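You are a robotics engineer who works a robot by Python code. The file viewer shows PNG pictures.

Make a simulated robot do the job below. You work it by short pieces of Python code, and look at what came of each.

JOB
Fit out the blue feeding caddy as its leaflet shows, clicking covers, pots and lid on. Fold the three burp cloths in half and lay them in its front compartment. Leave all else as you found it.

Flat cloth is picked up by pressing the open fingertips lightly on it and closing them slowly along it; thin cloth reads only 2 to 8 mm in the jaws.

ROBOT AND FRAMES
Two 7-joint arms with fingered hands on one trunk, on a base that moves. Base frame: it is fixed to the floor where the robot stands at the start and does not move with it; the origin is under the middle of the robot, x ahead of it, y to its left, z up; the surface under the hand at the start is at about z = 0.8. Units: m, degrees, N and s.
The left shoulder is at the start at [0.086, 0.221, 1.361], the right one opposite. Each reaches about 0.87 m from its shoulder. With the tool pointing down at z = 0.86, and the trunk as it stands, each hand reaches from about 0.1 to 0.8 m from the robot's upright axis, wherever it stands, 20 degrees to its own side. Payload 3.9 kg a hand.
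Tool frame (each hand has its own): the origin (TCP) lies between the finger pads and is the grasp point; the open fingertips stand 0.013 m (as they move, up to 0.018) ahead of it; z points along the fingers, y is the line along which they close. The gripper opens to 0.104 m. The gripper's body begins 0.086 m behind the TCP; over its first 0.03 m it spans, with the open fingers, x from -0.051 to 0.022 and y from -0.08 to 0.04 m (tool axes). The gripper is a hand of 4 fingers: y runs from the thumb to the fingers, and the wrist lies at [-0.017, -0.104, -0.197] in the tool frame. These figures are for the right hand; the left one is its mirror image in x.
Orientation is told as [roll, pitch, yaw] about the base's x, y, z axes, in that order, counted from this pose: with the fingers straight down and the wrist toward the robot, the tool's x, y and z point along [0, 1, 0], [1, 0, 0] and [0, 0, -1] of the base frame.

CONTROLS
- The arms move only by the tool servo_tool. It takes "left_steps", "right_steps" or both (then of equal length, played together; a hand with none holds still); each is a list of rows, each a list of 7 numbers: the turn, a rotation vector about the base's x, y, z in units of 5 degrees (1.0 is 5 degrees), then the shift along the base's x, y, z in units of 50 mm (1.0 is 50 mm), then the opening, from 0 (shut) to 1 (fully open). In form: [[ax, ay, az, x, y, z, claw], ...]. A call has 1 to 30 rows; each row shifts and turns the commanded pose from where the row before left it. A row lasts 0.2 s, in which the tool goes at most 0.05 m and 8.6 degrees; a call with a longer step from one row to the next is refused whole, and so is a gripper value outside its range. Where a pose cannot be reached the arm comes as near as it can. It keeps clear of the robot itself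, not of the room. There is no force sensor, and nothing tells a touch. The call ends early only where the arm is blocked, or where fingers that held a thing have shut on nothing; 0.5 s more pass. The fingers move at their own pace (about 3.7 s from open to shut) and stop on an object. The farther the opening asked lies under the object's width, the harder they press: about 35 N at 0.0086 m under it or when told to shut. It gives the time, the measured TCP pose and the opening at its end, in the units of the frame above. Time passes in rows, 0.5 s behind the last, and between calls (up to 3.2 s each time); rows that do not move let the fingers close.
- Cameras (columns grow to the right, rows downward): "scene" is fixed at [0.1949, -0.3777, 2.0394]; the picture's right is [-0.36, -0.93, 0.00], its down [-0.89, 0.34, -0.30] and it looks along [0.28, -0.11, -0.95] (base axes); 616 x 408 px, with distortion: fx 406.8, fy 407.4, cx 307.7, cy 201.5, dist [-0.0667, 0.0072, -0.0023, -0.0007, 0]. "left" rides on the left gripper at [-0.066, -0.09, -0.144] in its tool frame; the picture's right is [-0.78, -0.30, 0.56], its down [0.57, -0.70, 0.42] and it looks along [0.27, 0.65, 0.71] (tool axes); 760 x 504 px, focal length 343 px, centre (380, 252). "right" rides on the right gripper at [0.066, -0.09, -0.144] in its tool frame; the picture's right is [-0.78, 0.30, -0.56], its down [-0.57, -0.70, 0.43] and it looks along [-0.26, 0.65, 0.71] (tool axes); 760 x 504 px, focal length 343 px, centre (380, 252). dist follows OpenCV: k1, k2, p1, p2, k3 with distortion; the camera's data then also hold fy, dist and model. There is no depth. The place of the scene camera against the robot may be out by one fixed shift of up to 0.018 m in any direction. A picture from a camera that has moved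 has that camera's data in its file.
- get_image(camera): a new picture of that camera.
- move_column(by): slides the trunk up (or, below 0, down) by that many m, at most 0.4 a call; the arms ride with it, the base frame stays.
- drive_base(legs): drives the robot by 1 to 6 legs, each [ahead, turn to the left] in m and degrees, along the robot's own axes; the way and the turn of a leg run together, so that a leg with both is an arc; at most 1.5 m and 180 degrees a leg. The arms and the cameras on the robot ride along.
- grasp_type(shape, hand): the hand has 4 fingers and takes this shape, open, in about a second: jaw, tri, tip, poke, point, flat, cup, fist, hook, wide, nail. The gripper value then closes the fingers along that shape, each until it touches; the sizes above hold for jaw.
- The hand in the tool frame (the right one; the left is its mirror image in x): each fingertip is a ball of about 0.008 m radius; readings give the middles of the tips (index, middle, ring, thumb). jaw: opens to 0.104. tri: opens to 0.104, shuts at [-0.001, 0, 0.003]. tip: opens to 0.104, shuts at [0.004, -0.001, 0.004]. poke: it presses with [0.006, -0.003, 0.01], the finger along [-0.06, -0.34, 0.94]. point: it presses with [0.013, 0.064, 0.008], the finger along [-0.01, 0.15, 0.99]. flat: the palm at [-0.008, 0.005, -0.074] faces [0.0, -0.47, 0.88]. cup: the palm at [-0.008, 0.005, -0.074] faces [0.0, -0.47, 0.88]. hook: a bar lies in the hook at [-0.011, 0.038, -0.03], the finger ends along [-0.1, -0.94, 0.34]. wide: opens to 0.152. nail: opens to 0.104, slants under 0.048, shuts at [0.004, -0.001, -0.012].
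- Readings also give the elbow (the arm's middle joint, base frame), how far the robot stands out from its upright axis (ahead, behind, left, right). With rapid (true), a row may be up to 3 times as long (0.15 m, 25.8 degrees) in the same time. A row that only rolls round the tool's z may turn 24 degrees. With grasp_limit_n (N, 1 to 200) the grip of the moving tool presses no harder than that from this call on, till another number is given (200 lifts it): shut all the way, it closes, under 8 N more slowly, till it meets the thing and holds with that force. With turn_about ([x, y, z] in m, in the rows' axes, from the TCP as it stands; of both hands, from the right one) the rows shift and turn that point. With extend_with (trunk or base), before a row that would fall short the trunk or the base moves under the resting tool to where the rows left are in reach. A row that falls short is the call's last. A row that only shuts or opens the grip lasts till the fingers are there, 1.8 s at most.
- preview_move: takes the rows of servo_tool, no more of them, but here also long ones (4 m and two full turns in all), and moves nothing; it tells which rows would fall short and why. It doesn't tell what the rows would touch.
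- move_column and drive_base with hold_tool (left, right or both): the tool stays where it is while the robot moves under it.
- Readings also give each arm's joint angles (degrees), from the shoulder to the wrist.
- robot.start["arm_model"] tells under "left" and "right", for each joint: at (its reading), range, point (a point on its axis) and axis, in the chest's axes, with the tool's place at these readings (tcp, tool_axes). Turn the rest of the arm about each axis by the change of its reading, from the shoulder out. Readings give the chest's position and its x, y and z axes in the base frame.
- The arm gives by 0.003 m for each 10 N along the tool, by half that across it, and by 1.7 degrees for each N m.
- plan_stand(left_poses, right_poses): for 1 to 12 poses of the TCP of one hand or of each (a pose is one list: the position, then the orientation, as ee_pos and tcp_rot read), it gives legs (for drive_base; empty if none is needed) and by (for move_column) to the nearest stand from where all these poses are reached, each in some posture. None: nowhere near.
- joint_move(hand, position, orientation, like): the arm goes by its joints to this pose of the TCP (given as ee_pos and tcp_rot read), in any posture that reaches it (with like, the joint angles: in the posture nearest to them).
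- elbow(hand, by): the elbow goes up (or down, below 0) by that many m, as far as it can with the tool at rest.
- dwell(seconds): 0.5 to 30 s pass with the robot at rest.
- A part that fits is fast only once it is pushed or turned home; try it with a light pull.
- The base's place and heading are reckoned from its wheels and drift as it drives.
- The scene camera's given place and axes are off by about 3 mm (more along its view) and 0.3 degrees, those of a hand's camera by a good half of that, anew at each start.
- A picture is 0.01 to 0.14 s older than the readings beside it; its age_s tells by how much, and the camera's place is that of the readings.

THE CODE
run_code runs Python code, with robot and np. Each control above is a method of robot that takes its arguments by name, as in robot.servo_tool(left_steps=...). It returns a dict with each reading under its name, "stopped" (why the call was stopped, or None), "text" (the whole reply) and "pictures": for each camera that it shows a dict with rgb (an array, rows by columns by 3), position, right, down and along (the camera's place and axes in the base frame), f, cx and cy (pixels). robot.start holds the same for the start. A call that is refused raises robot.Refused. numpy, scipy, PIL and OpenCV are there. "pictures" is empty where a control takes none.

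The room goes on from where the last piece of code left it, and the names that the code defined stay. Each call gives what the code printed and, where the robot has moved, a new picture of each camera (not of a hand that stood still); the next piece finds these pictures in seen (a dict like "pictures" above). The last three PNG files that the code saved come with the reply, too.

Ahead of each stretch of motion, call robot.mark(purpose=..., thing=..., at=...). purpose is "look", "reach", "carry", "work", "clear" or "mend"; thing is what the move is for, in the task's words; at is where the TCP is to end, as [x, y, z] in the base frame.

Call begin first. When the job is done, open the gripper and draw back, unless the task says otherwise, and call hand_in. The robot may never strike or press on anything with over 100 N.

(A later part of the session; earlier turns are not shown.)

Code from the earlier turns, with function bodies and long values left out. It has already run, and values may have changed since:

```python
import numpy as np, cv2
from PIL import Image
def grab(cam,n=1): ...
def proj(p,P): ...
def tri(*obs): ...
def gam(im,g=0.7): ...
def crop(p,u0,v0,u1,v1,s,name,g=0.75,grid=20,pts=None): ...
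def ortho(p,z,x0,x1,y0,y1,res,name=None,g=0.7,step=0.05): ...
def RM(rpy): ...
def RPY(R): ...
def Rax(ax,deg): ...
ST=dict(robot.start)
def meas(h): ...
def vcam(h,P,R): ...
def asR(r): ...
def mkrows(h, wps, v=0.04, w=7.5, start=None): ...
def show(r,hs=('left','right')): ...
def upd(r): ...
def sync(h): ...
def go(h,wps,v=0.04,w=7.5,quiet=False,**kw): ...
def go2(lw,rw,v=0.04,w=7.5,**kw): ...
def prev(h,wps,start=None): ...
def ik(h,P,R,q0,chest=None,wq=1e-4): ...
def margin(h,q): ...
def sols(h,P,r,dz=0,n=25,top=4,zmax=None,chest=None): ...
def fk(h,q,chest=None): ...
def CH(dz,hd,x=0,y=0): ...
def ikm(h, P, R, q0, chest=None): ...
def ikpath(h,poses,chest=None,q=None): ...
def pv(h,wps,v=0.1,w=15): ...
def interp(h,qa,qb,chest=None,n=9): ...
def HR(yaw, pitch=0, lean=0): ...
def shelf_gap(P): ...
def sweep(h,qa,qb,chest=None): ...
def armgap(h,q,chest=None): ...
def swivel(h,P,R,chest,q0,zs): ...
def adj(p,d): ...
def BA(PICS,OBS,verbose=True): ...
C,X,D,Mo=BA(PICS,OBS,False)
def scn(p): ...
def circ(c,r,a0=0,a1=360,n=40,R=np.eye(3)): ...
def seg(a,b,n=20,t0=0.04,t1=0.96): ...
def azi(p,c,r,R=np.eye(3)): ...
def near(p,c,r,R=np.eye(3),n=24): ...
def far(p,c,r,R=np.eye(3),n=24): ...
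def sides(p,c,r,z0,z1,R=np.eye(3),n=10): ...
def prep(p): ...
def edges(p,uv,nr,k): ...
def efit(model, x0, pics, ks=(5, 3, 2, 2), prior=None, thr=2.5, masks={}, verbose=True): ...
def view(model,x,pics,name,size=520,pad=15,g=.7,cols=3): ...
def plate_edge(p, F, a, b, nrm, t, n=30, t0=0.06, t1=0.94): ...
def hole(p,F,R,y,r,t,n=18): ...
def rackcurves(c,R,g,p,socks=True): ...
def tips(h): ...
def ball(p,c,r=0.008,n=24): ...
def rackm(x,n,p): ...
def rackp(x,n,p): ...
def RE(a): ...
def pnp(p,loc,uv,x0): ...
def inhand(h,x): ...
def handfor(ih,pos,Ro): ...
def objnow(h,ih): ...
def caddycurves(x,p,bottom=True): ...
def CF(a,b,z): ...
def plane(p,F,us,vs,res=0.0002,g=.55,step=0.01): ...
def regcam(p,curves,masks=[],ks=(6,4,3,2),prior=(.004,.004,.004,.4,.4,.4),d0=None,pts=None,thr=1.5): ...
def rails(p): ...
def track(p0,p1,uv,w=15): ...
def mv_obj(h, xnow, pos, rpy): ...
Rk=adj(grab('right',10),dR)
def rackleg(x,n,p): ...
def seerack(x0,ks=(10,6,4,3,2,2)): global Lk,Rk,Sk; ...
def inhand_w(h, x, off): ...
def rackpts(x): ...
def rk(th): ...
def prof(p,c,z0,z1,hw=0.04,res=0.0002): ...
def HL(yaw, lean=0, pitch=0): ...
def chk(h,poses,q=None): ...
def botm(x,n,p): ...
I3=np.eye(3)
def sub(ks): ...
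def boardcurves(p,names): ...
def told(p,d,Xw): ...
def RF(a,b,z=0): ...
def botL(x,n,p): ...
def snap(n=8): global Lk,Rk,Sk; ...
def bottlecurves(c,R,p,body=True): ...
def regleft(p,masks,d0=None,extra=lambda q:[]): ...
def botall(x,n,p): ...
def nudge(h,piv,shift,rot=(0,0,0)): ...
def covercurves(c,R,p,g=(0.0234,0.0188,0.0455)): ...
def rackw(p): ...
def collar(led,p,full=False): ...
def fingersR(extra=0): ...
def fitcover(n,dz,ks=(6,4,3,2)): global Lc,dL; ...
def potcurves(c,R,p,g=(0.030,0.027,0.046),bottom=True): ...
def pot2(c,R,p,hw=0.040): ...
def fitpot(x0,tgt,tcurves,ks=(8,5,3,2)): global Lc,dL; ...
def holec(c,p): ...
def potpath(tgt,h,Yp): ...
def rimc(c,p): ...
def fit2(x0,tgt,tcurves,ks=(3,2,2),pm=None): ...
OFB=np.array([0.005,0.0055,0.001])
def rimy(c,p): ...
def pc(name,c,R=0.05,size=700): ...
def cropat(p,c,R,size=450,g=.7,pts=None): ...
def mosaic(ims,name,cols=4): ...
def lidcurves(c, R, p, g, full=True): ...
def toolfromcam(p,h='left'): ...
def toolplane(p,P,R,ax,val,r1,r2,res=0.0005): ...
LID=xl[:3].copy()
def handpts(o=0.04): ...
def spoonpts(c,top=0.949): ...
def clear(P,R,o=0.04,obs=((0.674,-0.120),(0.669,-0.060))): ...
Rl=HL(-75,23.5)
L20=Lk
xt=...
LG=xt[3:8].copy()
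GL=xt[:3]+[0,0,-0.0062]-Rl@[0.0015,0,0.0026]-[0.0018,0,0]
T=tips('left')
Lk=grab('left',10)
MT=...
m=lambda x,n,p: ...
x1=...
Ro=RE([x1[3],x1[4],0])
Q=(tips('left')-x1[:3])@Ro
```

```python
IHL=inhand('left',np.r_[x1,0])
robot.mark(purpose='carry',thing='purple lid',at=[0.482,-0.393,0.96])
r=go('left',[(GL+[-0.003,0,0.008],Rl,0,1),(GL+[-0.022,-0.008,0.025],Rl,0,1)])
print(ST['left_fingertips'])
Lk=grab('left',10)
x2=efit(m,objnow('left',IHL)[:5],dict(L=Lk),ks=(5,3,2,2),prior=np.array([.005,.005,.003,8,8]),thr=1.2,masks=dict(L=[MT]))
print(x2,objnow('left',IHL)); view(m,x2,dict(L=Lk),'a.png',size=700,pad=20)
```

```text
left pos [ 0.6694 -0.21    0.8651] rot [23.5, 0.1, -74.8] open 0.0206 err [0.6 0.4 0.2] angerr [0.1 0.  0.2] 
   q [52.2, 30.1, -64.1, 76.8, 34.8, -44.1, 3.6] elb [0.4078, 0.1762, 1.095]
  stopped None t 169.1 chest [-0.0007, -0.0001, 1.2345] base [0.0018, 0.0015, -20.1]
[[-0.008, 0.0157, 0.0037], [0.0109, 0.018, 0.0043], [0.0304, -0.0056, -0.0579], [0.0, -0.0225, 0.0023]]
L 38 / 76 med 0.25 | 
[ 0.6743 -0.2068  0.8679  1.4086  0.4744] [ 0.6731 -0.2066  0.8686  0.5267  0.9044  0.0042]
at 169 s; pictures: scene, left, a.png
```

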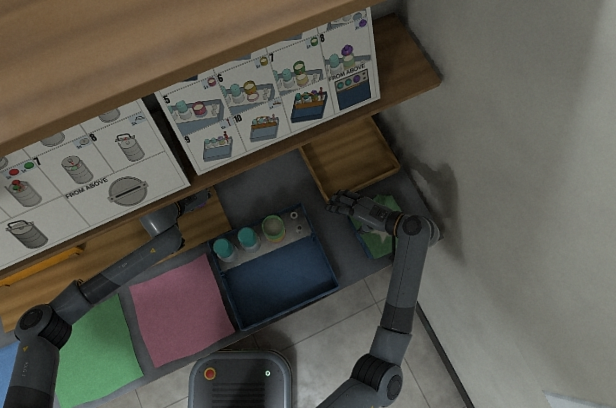

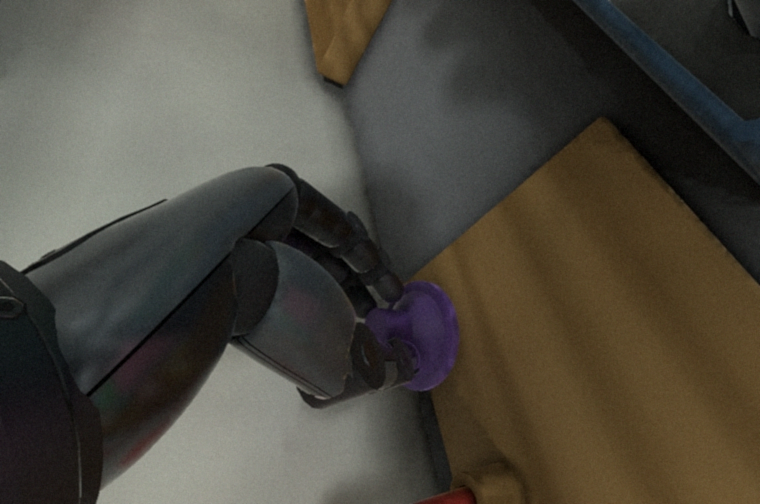

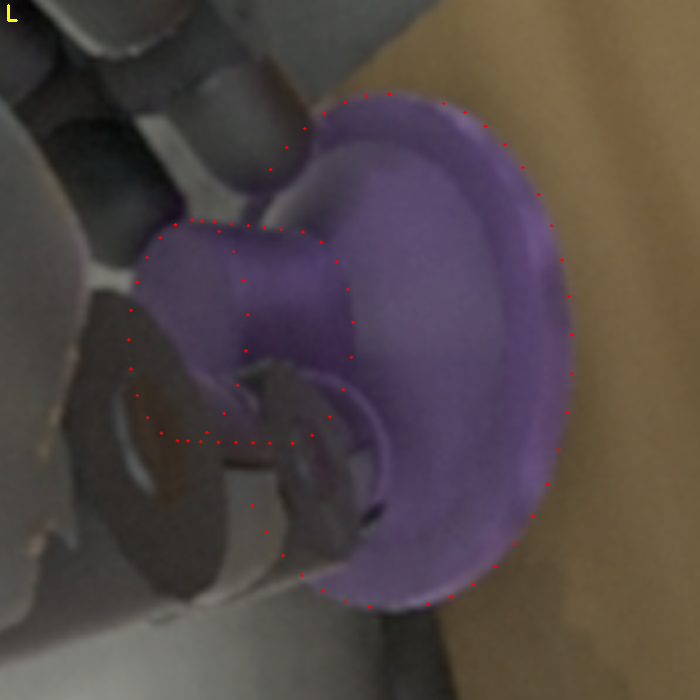

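```python
IHL=inhand('left',np.r_[x2,0])
Yl=Rax([0,0,1],10)
Pt,Rt=handfor(IHL,[0.4825,-0.3935,0.9745],Yl); print(Pt,RPY(Rt))
wp=[([0.62,-0.26,0.93],Rl,0),([0.55,-0.36,0.978],Rt,0),(Pt+[0.012,0,0.008],Rt,0),(Pt,Rt,0,1)]
chk('left',wp)
r=go('left',wp,v=0.035)
snap(); Image.fromarray(gam(Rk['rgb'],.75)).save('b.png')
```

```text
[ 0.4783 -0.3975  0.9717] [ 23.5884  -1.3837 -64.7952]
   [ 0.62 -0.26  0.93] err 0.000 m50 [ 56.  27. -63.  85.  33. -56.  10.] elb [0.41 0.15 1.11] shelf 0.061 wall 0.095
   [ 0.55  -0.36   0.978] err 0.000 m33 [ 65.  10. -65.  76.  24. -69.  28.] elb [0.39 0.06 1.13] shelf 0.062 wall 0.170
   [ 0.49  -0.398  0.98 ] err 0.000 m25 [ 67.   2. -67.  74.  22. -73.  33.] elb [0.37 0.02 1.13] shelf 0.118 wall 0.233
   [ 0.478 -0.398  0.972] err 0.000 m25 [ 66.   2. -69.  75.  21. -73.  35.] elb [0.37 0.02 1.12] shelf 0.132 wall 0.245
left pos [ 0.4794 -0.397   0.9717] rot [23.6, -1.2, -64.7] open 0.0206 err [ 1.1  0.5 -0. ] angerr [0.2 0.1 0.1] 
   q [66.4, 1.7, -68.6, 74.9, 21.2, -73.6, 34.6] elb [0.372, 0.021, 1.1211]
  stopped None t 171.8 chest [0.0002, 0.0002, 1.234] base [0.0018, 0.0015, -20.1]
at 172 s; pictures: scene, left, b.png
```

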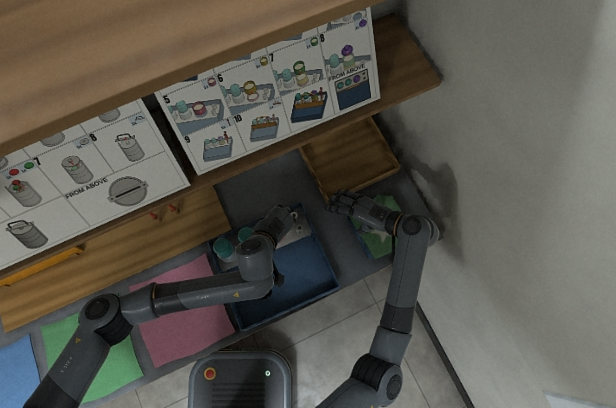

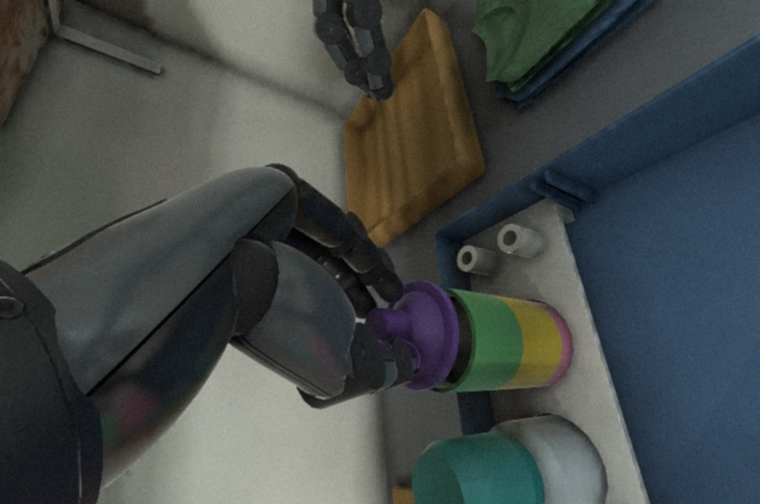

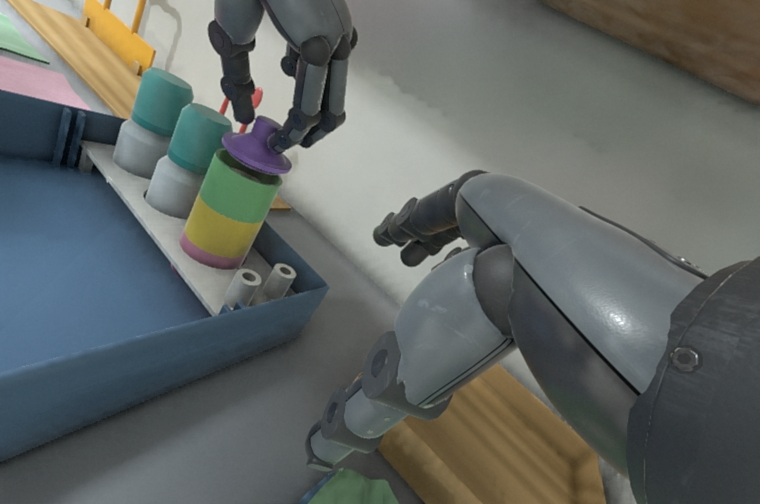

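```python
Lk=grab('left',10)
MLL=np.array([[0,255],[270,160],[300,168],[380,232],[405,280],[400,302],[385,304],[368,318],[372,335],[386,341],[405,338],[420,352],[416,385],[400,395],[310,415],[230,350],[100,504],[0,504]])
MLL2=np.array([[0,255],[270,160],[300,168],[380,232],[420,275],[575,300],[578,370],[545,392],[610,470],[610,504],[0,504]])
dL=regcam(Lk,lambda q:rackw(q)[6:],[MLL2],ks=(10,6,4,3,2),prior=(.008,.008,.008,.5,.5,.5),d0=[.010,.005,-.001,-.2,.2,.7]); Lc=adj(Lk,dL)
def rimg(c,p):
    a,_=azi(p,c,0.03); return [circ(c,0.030,a-60,a+60,16),circ(np.array(c)-[0,0,0.0398],0.030,a-60,a+60,16),circ(np.array(c)-[0,0,0.0796],0.030,a-60,a+60,16)]+sides(p,c,0.030,-0.005,-0.075,I3,14)
def ml(x,n,p): return lidcurves(x[:3],RE([x[3],x[4],0]),p,LG)+rimg(x[5:8],p)
x0=objnow('left',IHL); x0[:3]+=[0.0095,0.0065,0.0005]
MRL=np.array([[268,135],[280,122],[300,60],[350,60],[345,130],[305,150],[283,157],[270,150]])
x=efit(ml,np.r_[x0[:5],0.4931,-0.3854,0.9334],dict(L=Lc,R=Rk),ks=(5,3,2,2),masks=dict(L=[MLL],R=[MRL]),prior=np.array([.005,.005,.005,4,4,.002,.002,.002]),thr=1.5)
print(x,(x[:3]-x[5:8])*1000,'spigot',(x[:3]-RE([x[3],x[4],0])[:,2]*0.033-x[5:8])*1000); view(ml,x,dict(L=Lc,R=Rk),'a.png',size=800,pad=10)
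```

```text
reg [12.4  5.5 -1.3] [-0.76  0.25  0.9 ] n 73
L 103 / 152 med 0.50 | R 119 / 152 med 0.56 | 
[ 0.493  -0.3861  0.9751  0.3408 -2.2153  0.4937 -0.3855  0.9326] [-0.7293 -0.6285 42.4355] spigot [ 0.5462 -0.4322  9.4608]
at 172 s; pictures: a.png
```

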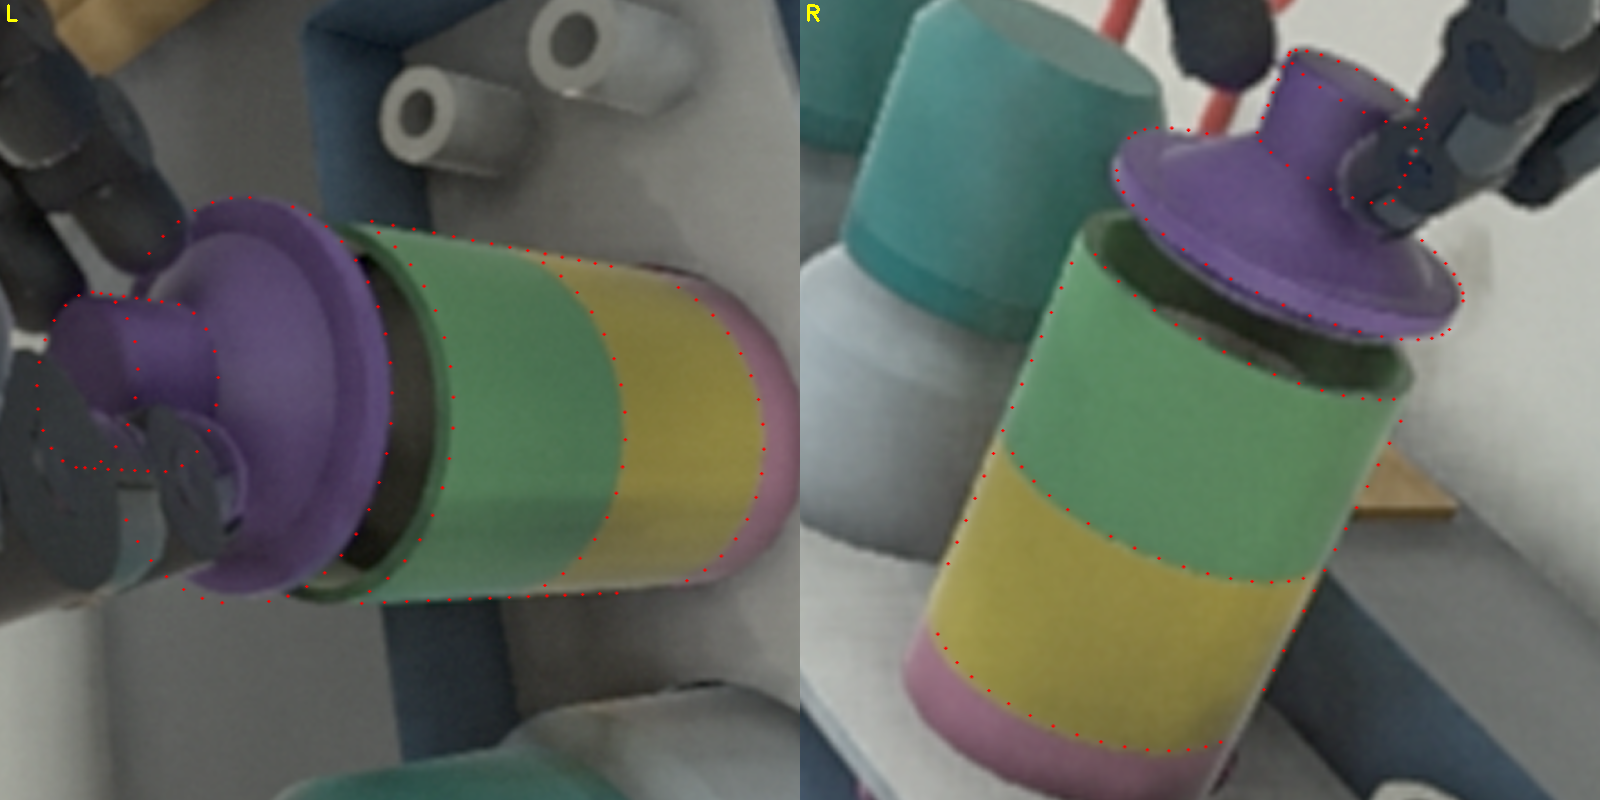

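```python
piv=x[:3]-[0,0,0.033]-[0.0105,0.0065,0]
Pn,Rn=nudge('left',piv,[-0.0004,0.0003,-0.0124],(-0.2,1.4,0)); PS3=Pn
r=go('left',[(PS3+[0,0,0.007],Rn,0,1),(PS3-[0,0,0.0015],Rn,0,2)])
print(ST['left_fingertips'])
snap(); pc('a.png',[0.4935,-0.386,0.935],0.055)
```

```text
left pos [ 0.4797 -0.3972  0.9604] rot [22.2, -1.3, -64.7] open 0.0197 err [ 1.1 -0.1  2.5] angerr [-0.3 -0.1  0.1] 
   q [65.2, 1.7, -68.7, 74.0, 21.1, -71.9, 34.8] elb [0.3711, 0.0239, 1.116]
  stopped None t 172.8 chest [-0.0003, 0.0004, 1.2341] base [0.0018, 0.0015, -20.1]
[[-0.0081, 0.0137, 0.0035], [0.0108, 0.0168, 0.0039], [0.0304, -0.0056, -0.0579], [-0.0001, -0.021, 0.0028]]
at 173 s; pictures: scene, left, a.png
```

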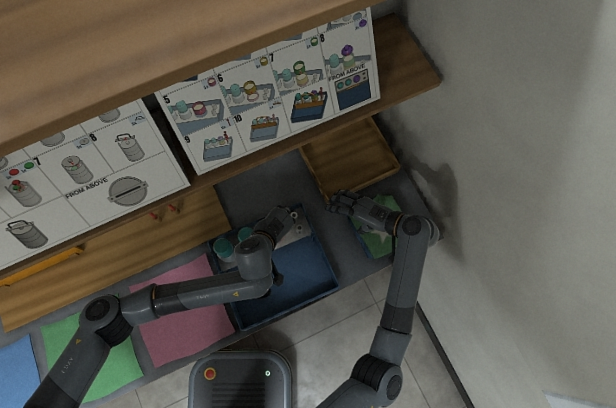

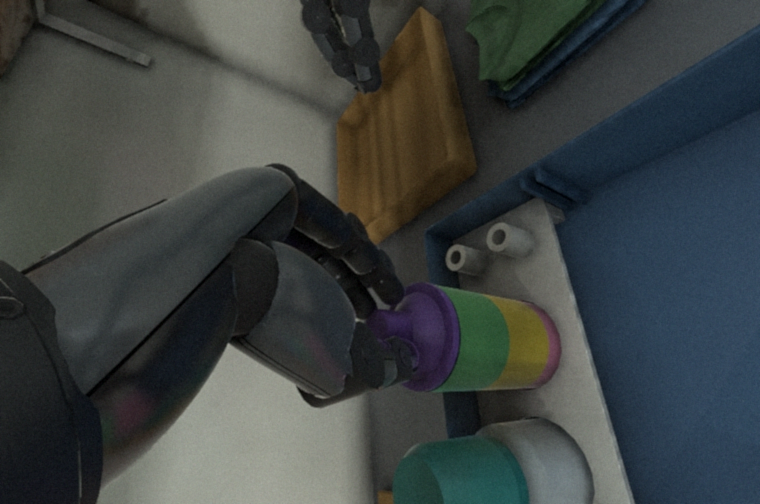

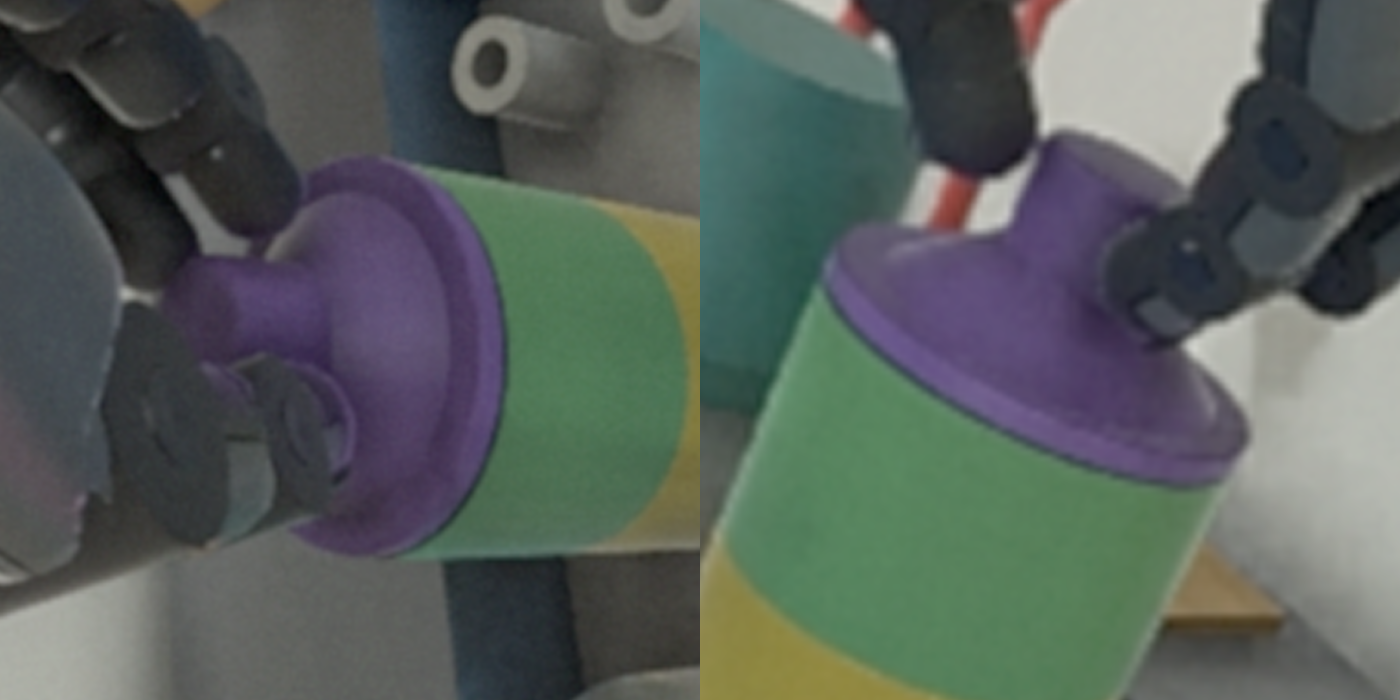

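```python
robot.mark(purpose='work',thing='purple lid',at=list(map(float,PS3)))
tz=Rn[:,2]; hz=np.r_[tz[:2],0]/np.linalg.norm(tz[:2])
r=go('left',[(None,None,0,1),(PS3+hz*0.0015-[0,0,0.009],Rn,0,2)],grasp_limit_n=35)
print(ST['left_fingertips'])
snap(); pc('a.png',[0.4935,-0.386,0.915],0.08)
```

```text
left pos [ 0.4797 -0.3974  0.9589] rot [22.4, -1.7, -64.8] open 0.0199 err [-0.3 -0.9  8.5] angerr [-0.6 -0.5 -0. ] 
   q [64.9, 1.7, -68.9, 73.8, 20.5, -71.1, 35.0] elb [0.37, 0.024, 1.114]
  stopped None t 173.6 chest [-0.0017, 0.0008, 1.2344] base [0.0018, 0.0015, -20.1]
[[-0.0076, 0.0133, 0.0034], [0.0108, 0.0168, 0.0039], [0.0304, -0.0056, -0.0579], [0.0014, -0.0217, 0.0017]]
at 174 s; pictures: scene, a.png
```

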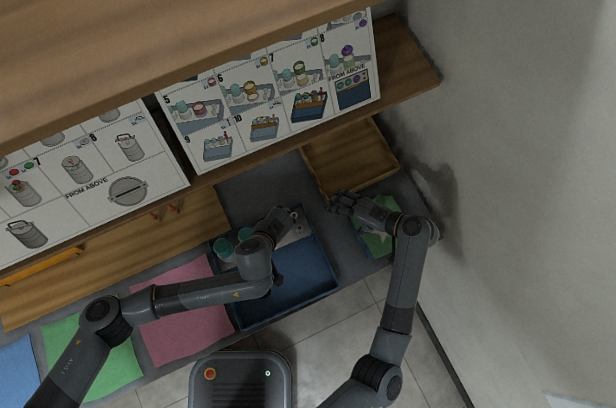

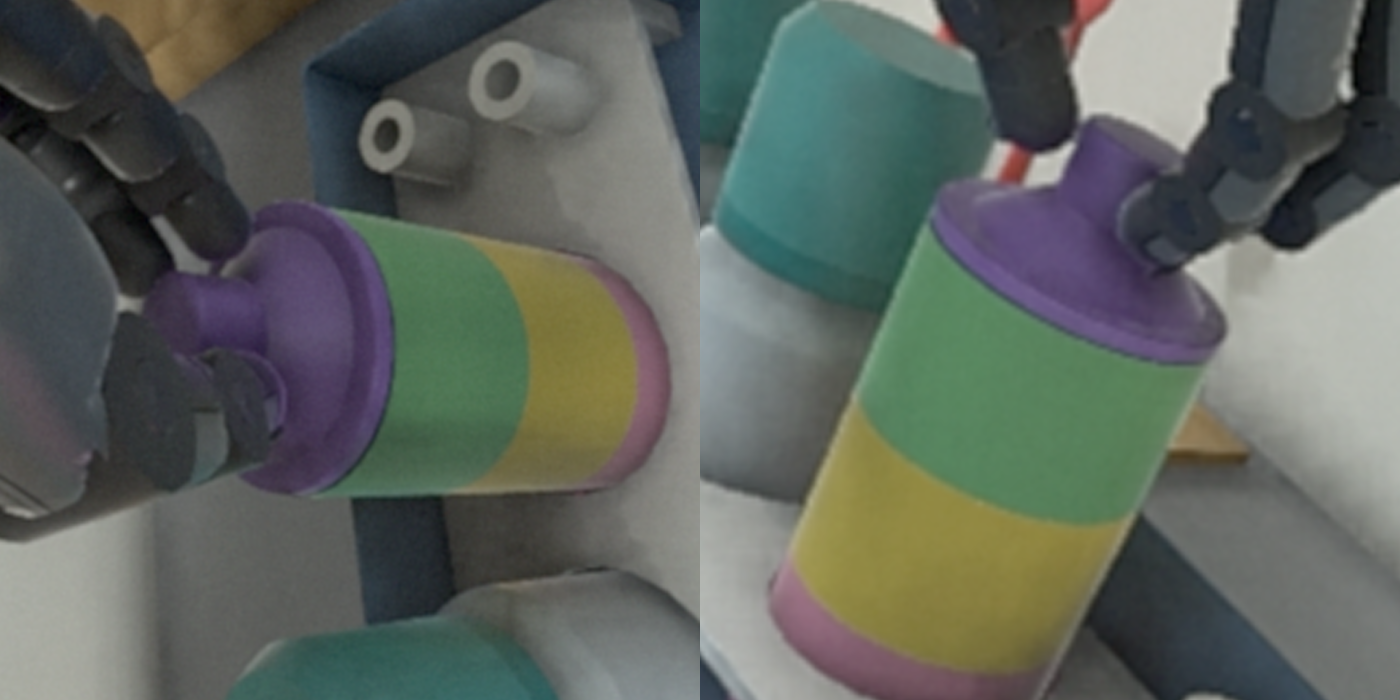

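```python
r=go('left',[(PS3+hz*0.0025-[0,0,0.0155],Rn,0,2)])
print(ST['left_fingertips'])
snap(); pc('a.png',[0.4935,-0.386,0.925],0.065)
```

```text
left pos [ 0.4789 -0.3984  0.9568] rot [22.6, -1.9, -64.9] open 0.0199 err [-2.  -2.2 12.9] angerr [-0.7 -0.7 -0.1] 
   q [64.8, 1.3, -69.1, 73.1, 20.2, -70.7, 35.0] elb [0.3691, 0.023, 1.1142]
  stopped None t 174.2 chest [-0.0028, 0.002, 1.2343] base [0.0018, 0.0015, -20.1]
[[-0.0076, 0.0133, 0.0034], [0.0107, 0.0172, 0.005], [0.0304, -0.0056, -0.0579], [0.0018, -0.0214, 0.0026]]
at 174 s; pictures: scene, a.png
```

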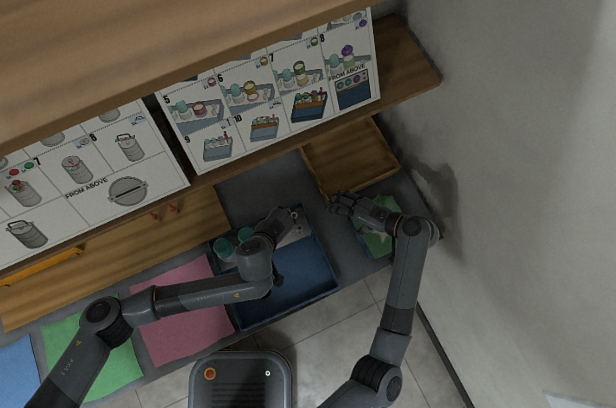

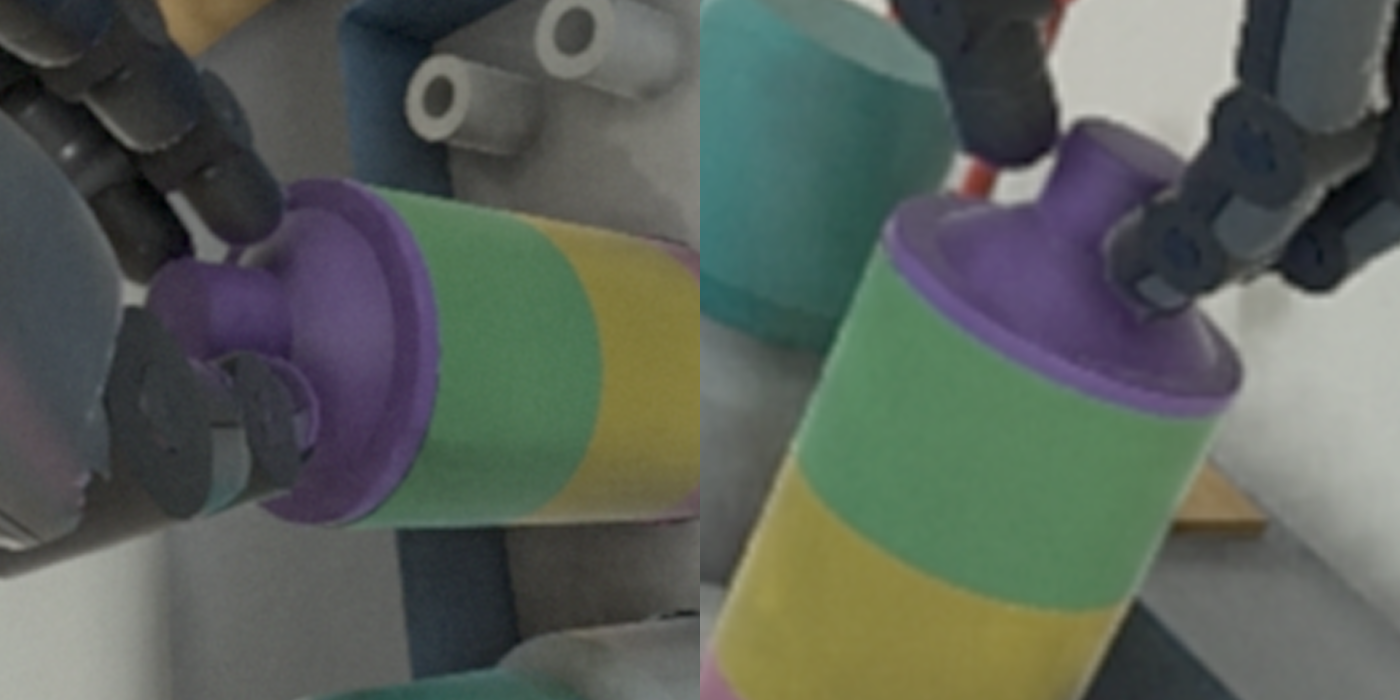

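```python
r=go('left',[(PS3+hz*0.0028-[0,0,0.0175],Rn,0,1),(None,None,0,1),(PS3+[0,0,0.004],Rn,0,3)])
print(ST['left_fingertips'])
snap(); pc('a.png',[0.4935,-0.386,0.91],0.085)
```

```text
left pos [ 0.48   -0.3976  0.9639] rot [22.2, -1.1, -64.7] open 0.0166 err [ 1.4 -0.5  0.5] angerr [-0.1 -0.   0.1] 
   q [65.3, 1.6, -68.0, 74.3, 21.3, -72.4, 34.3] elb [0.3709, 0.0231, 1.116]
  stopped None t 175.6 chest [-0.0001, -0.0004, 1.2339] base [0.0018, 0.0015, -20.1]
[[-0.0082, 0.0111, 0.0035], [0.0103, 0.0161, 0.0045], [0.031, -0.0061, -0.057], [-0.0003, -0.0172, 0.0022]]
at 176 s; pictures: scene, left, a.png
```

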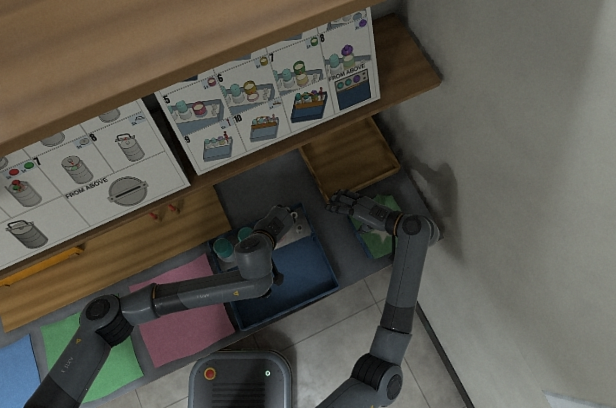

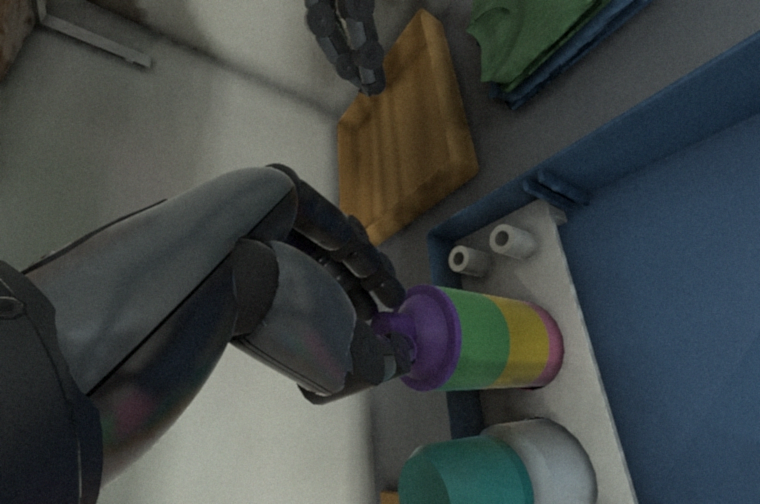

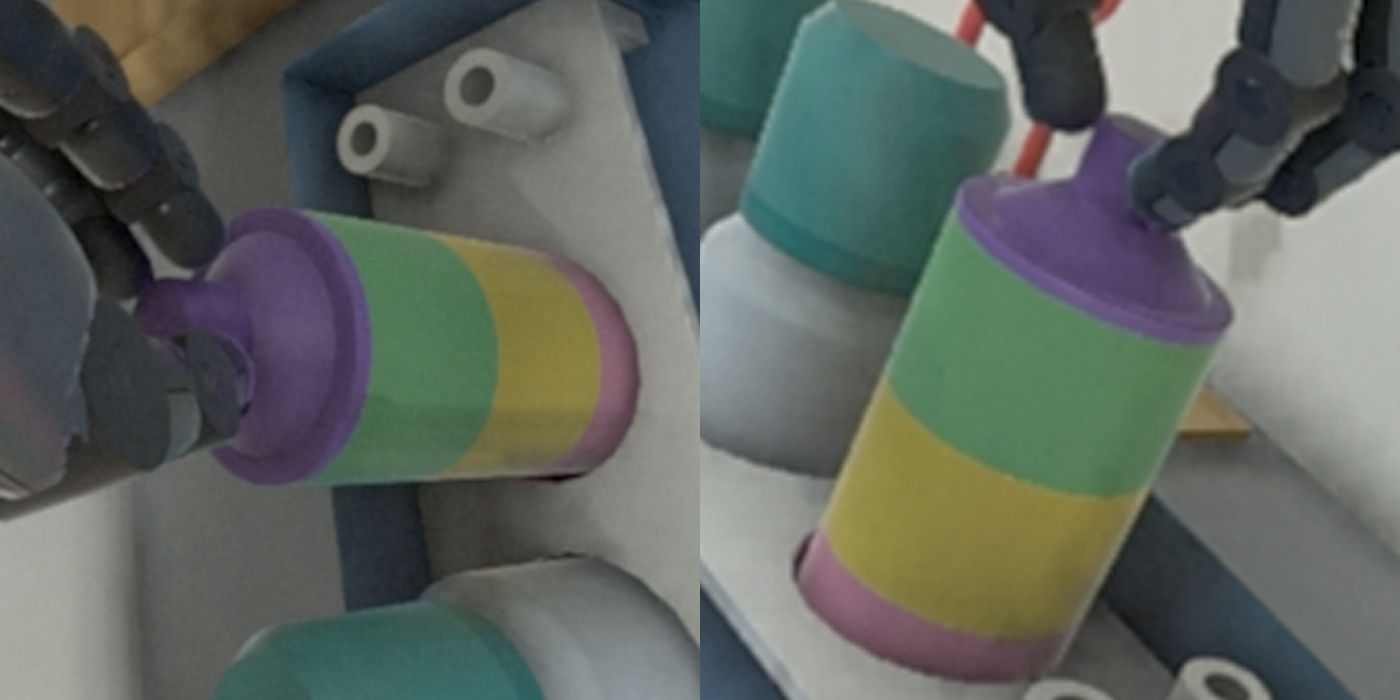

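```python
dL=regcam(Lk,lambda q:rackw(q)[6:],[MLL2],ks=(6,4,3,2),prior=(.008,.008,.008,.5,.5,.5),d0=dL); Lc=adj(Lk,dL); L22c=Lc; R22=Rk
x=efit(ml,np.r_[0.4935,-0.386,0.965,0,0,0.4935,-0.386,0.935],dict(L=Lc,R=Rk),ks=(5,3,2,2),masks=dict(L=[MLL],R=[MRL]),prior=np.array([.005,.005,.005,4,4,.004,.004,.004]),thr=1.5); print(x)
L20c=adj(L20,[0.0079,0.0081,0,0,0,0])
ims=[]
for k,p in list(C.items())+[('L20',L20c)]:
    if k in('R0',): continue
    im=cropat(p,[0.6715,-0.09,0.88],0.09,450); cv2.putText(im,k,(5,20),0,.7,(255,255,0),2); ims.append(im)
mosaic(ims,'a.png')
A=RF(0.0203,-0.1102,0.868); B=RF(-0.0203,-0.1102,0.868); print(A,B)
mosaic([cropat(Lc,(A+B)/2,0.04,750),cropat(Rk,(A+B)/2,0.04,750)],'b.png',2)
```

```text
reg [12.4  5.8 -1.7] [-0.8   0.22  0.89] n 72
L 101 / 152 med 0.54 | R 130 / 152 med 0.47 | 
[ 0.4969 -0.3855  0.9617 -0.4066  1.3485  0.4952 -0.3874  0.9331]
[ 0.5183 -0.4553  1.7075] [ 0.4777 -0.4574  1.7075]
at 176 s; pictures: a.png, b.png
```

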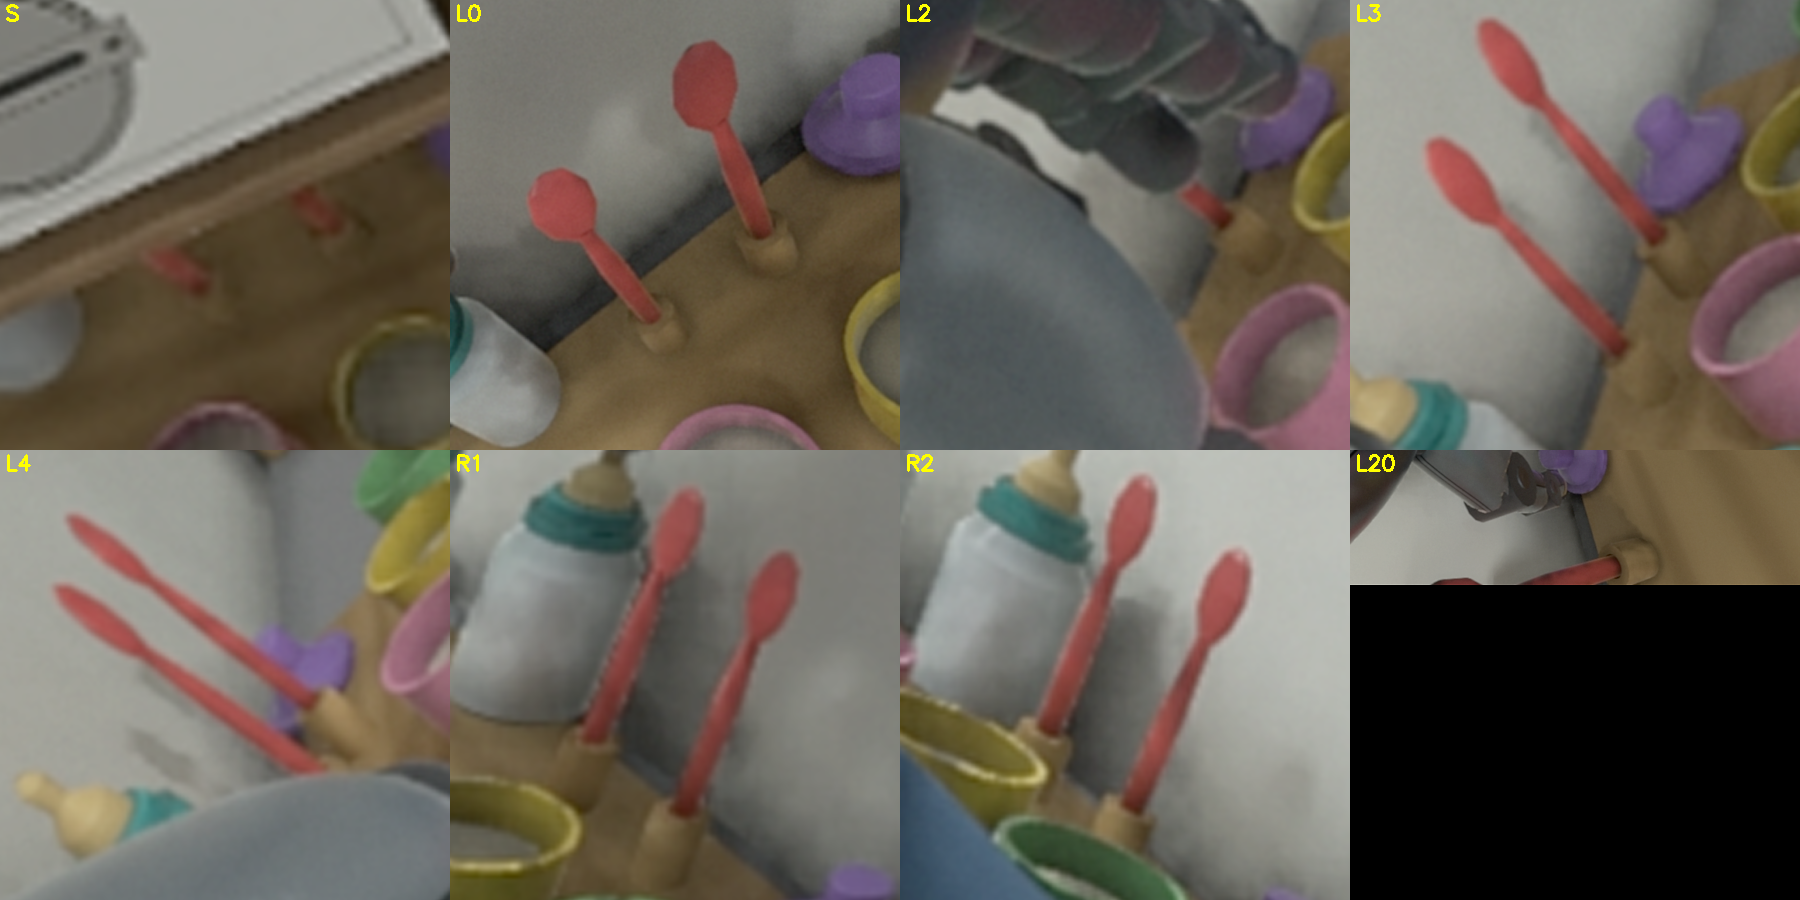

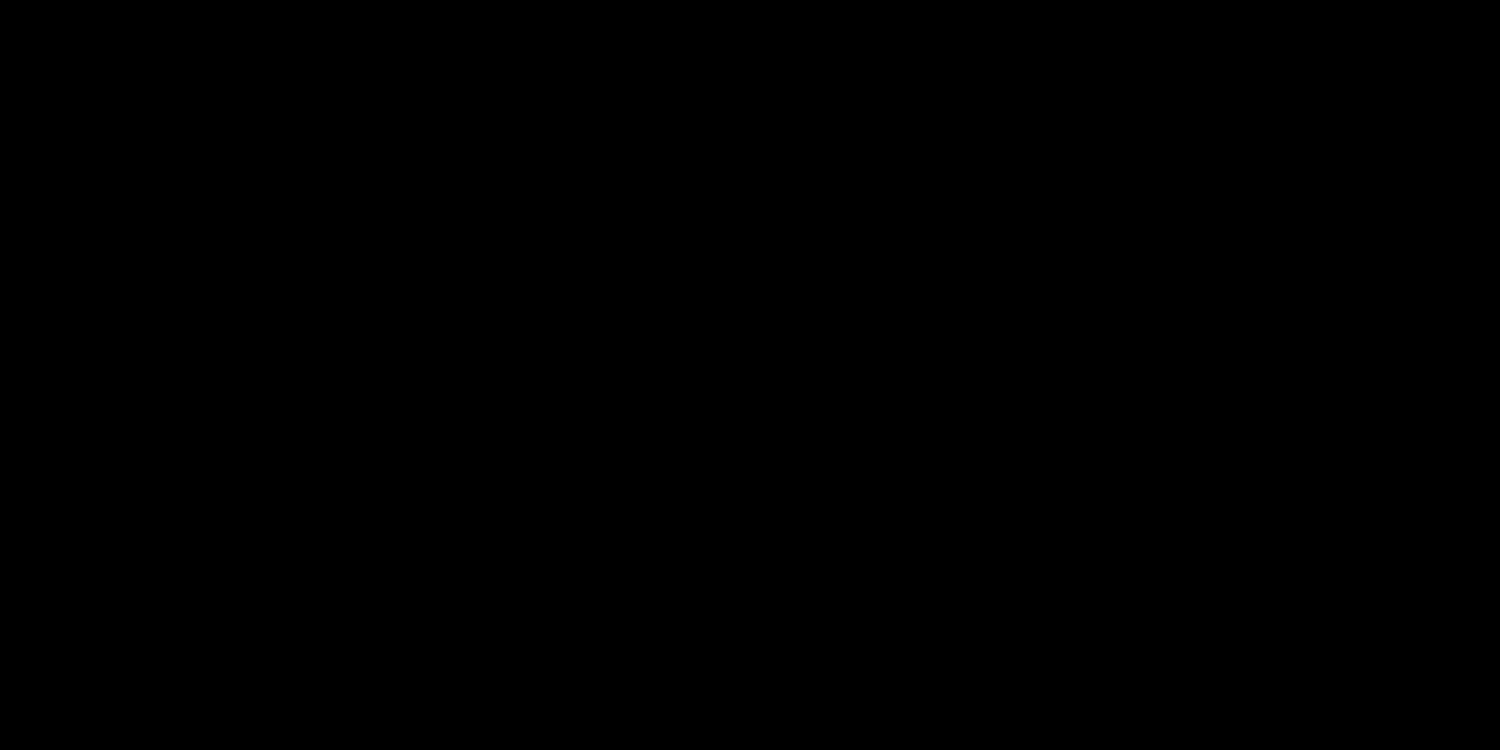

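```python
r=go('left',[(PS3+[0,0,0.008],Rn,0,1)])
print(ST['left_fingertips'])
snap(); pc('a.png',[0.4935,-0.386,0.91],0.085)
dL=regcam(Lk,lambda q:rackw(q)[6:],[MLL2],ks=(6,4,3,2),prior=(.008,.008,.008,.5,.5,.5),d0=dL); Lc=adj(Lk,dL)
x=efit(ml,np.r_[0.4969,-0.3855,0.965,0,0,0.495,-0.387,0.9365],dict(L=Lc,R=Rk),ks=(5,3,2,2),masks=dict(L=[MLL],R=[MRL]),prior=np.array([.005,.005,.005,4,4,.004,.004,.004]),thr=1.5); print(x)
```

```text
left pos [ 0.48   -0.3977  0.9682] rot [22.2, -1.1, -64.7] open 0.0134 err [ 1.4 -0.6  0.8] angerr [-0.1 -0.   0.1] 
   q [65.6, 1.7, -67.7, 74.6, 21.5, -72.8, 34.1] elb [0.3711, 0.0232, 1.1181]
  stopped None t 176.3 chest [-0.0001, -0.0004, 1.234] base [0.0018, 0.0015, -20.1]
[[-0.0083, 0.0087, 0.0027], [0.0109, 0.0118, 0.0032], [0.0296, -0.0068, -0.0582], [0.0007, -0.0128, 0.0018]]
reg [12.5  6.3 -1.3] [-0.82  0.28  0.84] n 73
L 83 / 152 med 0.50 | R 126 / 152 med 0.26 | 
[ 0.4994 -0.3829  0.9615 -1.3852  2.3365  0.4956 -0.3863  0.934 ]
at 176 s; pictures: scene, left, a.png
```

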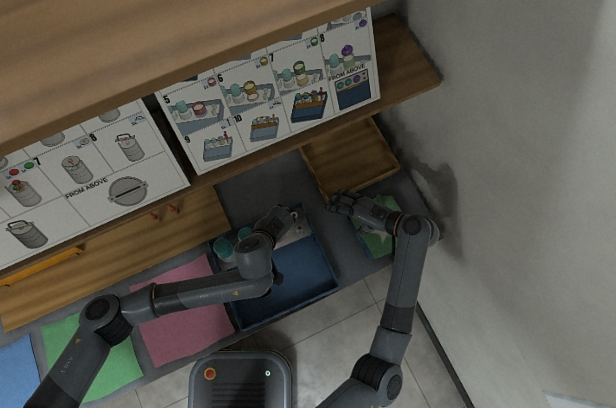

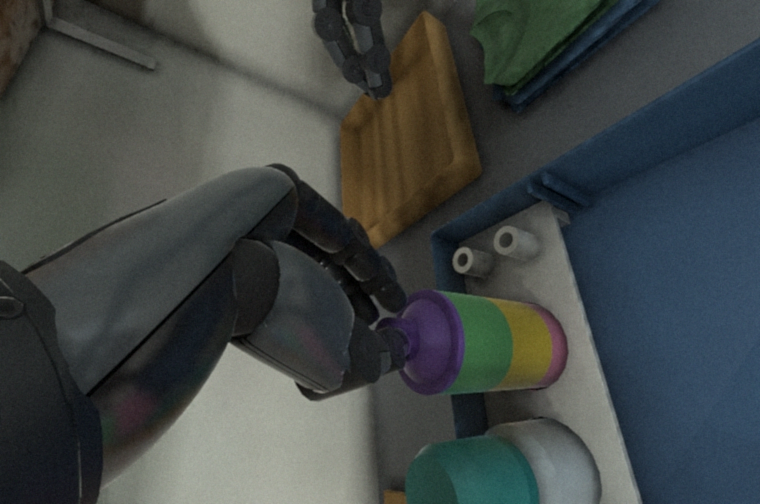

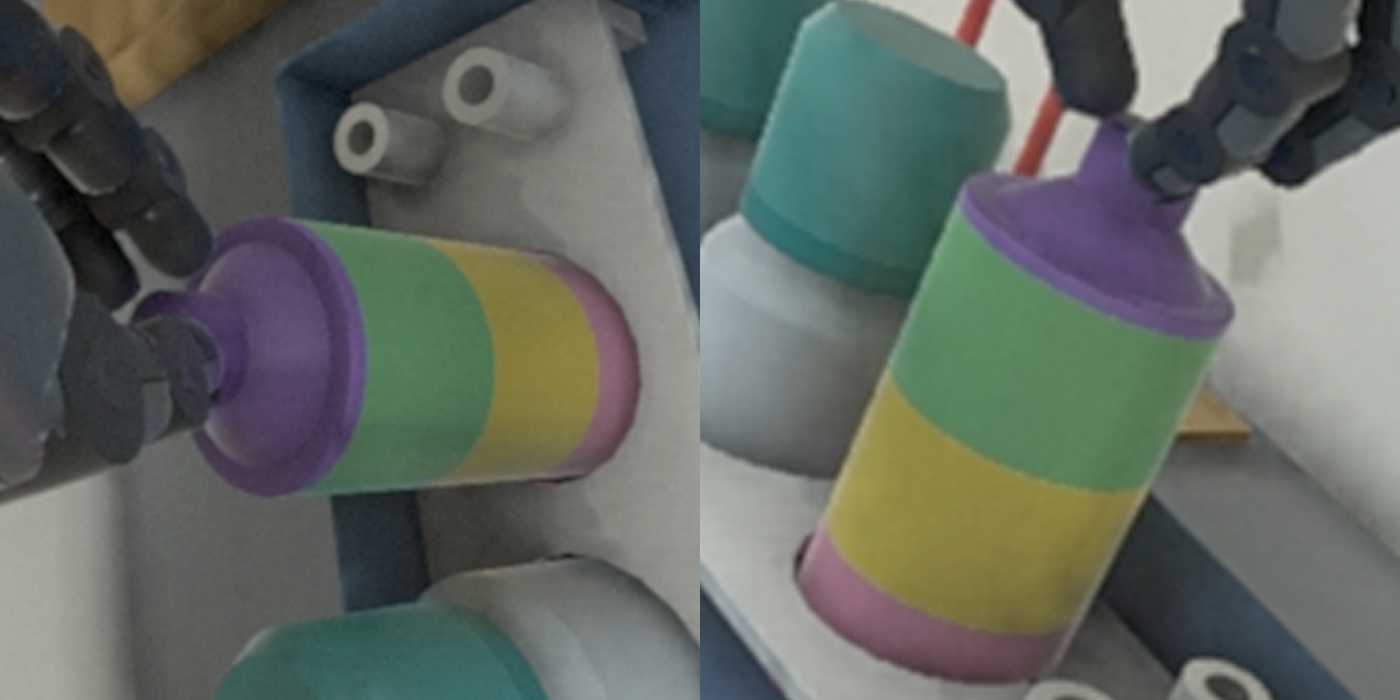

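```python
def spcurves(b,R,p,g):
    # b: point of the axis at z ref (0.85), handle r, ...
    rh=g[0]; return sides(p,b,rh,-0.008,0.036,R,12)
def bowl(p,c,R,ax=(0.005,0.0105,0.018),n=20):
    # outline of an ellipsoid
    S=R@np.diag(ax); v=np.linalg.solve(S,p['position']-c); v/=np.linalg.norm(v)
    e1=np.cross(v,[0,0,1.]); e1/=np.linalg.norm(e1); e2=np.cross(e1,v); a=np.radians(np.linspace(-65,245,n))
    return c+(np.outer(np.cos(a),e1)+np.outer(np.sin(a),e2))@S.T
def msp(x,n,p):
    cs=[]
    for i in(0,5):
        R=RE([x[i+2],x[i+3],0]); b=np.array([x[i],x[i+1],0.85])
        cs+=sides(p,b,x[10],-0.008,0.034,R,12)+[bowl(p,b+R[:,2]*x[11],R@Rax([0,0,1],x[i+4]),x[12:15])]
    return cs
pics={k:C[k] for k in('L0','L3','R1','R2','L4')}
xs=efit(msp,[0.669,-0.060,0,0,4,0.674,-0.120,0,0,4,0.0048,0.082,0.004,0.0105,0.018],pics,ks=(4,3,2,2),prior=np.array([.003,.003,2,2,20]*2+[.001,.004,.002,.002,.003]),thr=1.5)
print(xs); view(msp,xs,pics,'a.png',size=520,pad=12)
A=RF(0.0203,-0.1102,0.0285); B=RF(-0.0203,-0.1102,0.0285)
def sock(c,p,ri,ro): return [circ(c,ri,0,340,18),circ(c,ro,0,340,24)]+sides(p,c,ro,-0.004,-0.022,I3,6)
mk=lambda x,n,p: sock(x[0:3],p,x[6],x[7])+sock(x[3:6],p,x[6],x[7])
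xk=efit(mk,np.r_[A,B,0.005,0.0095],dict(L=Lc,R=Rk),ks=(3,2,2),prior=np.array([.003]*6+[.001,.001]),thr=1.5); print(xk); view(mk,xk,dict(L=Lc,R=Rk),'b.png',size=700,pad=8)
```

```text
L0 74 / 88 med 0.52 | L3 88 / 88 med 0.27 | R1 88 / 88 med 0.23 | R2 87 / 88 med 0.25 | L4 88 / 88 med 0.25 | 
[ 0.6686 -0.0621 -0.7091  0.3126  5.5404  0.6737 -0.1208 -0.2797  0.445   4.2206  0.0045  0.0804  0.0023  0.0111  0.0186]
L 107 / 108 med 0.26 | R 88 / 108 med 0.48 | 
[ 0.5187 -0.4549  0.8671  0.4776 -0.4572  0.8671  0.0054  0.0107]
at 176 s; pictures: a.png, b.png
```

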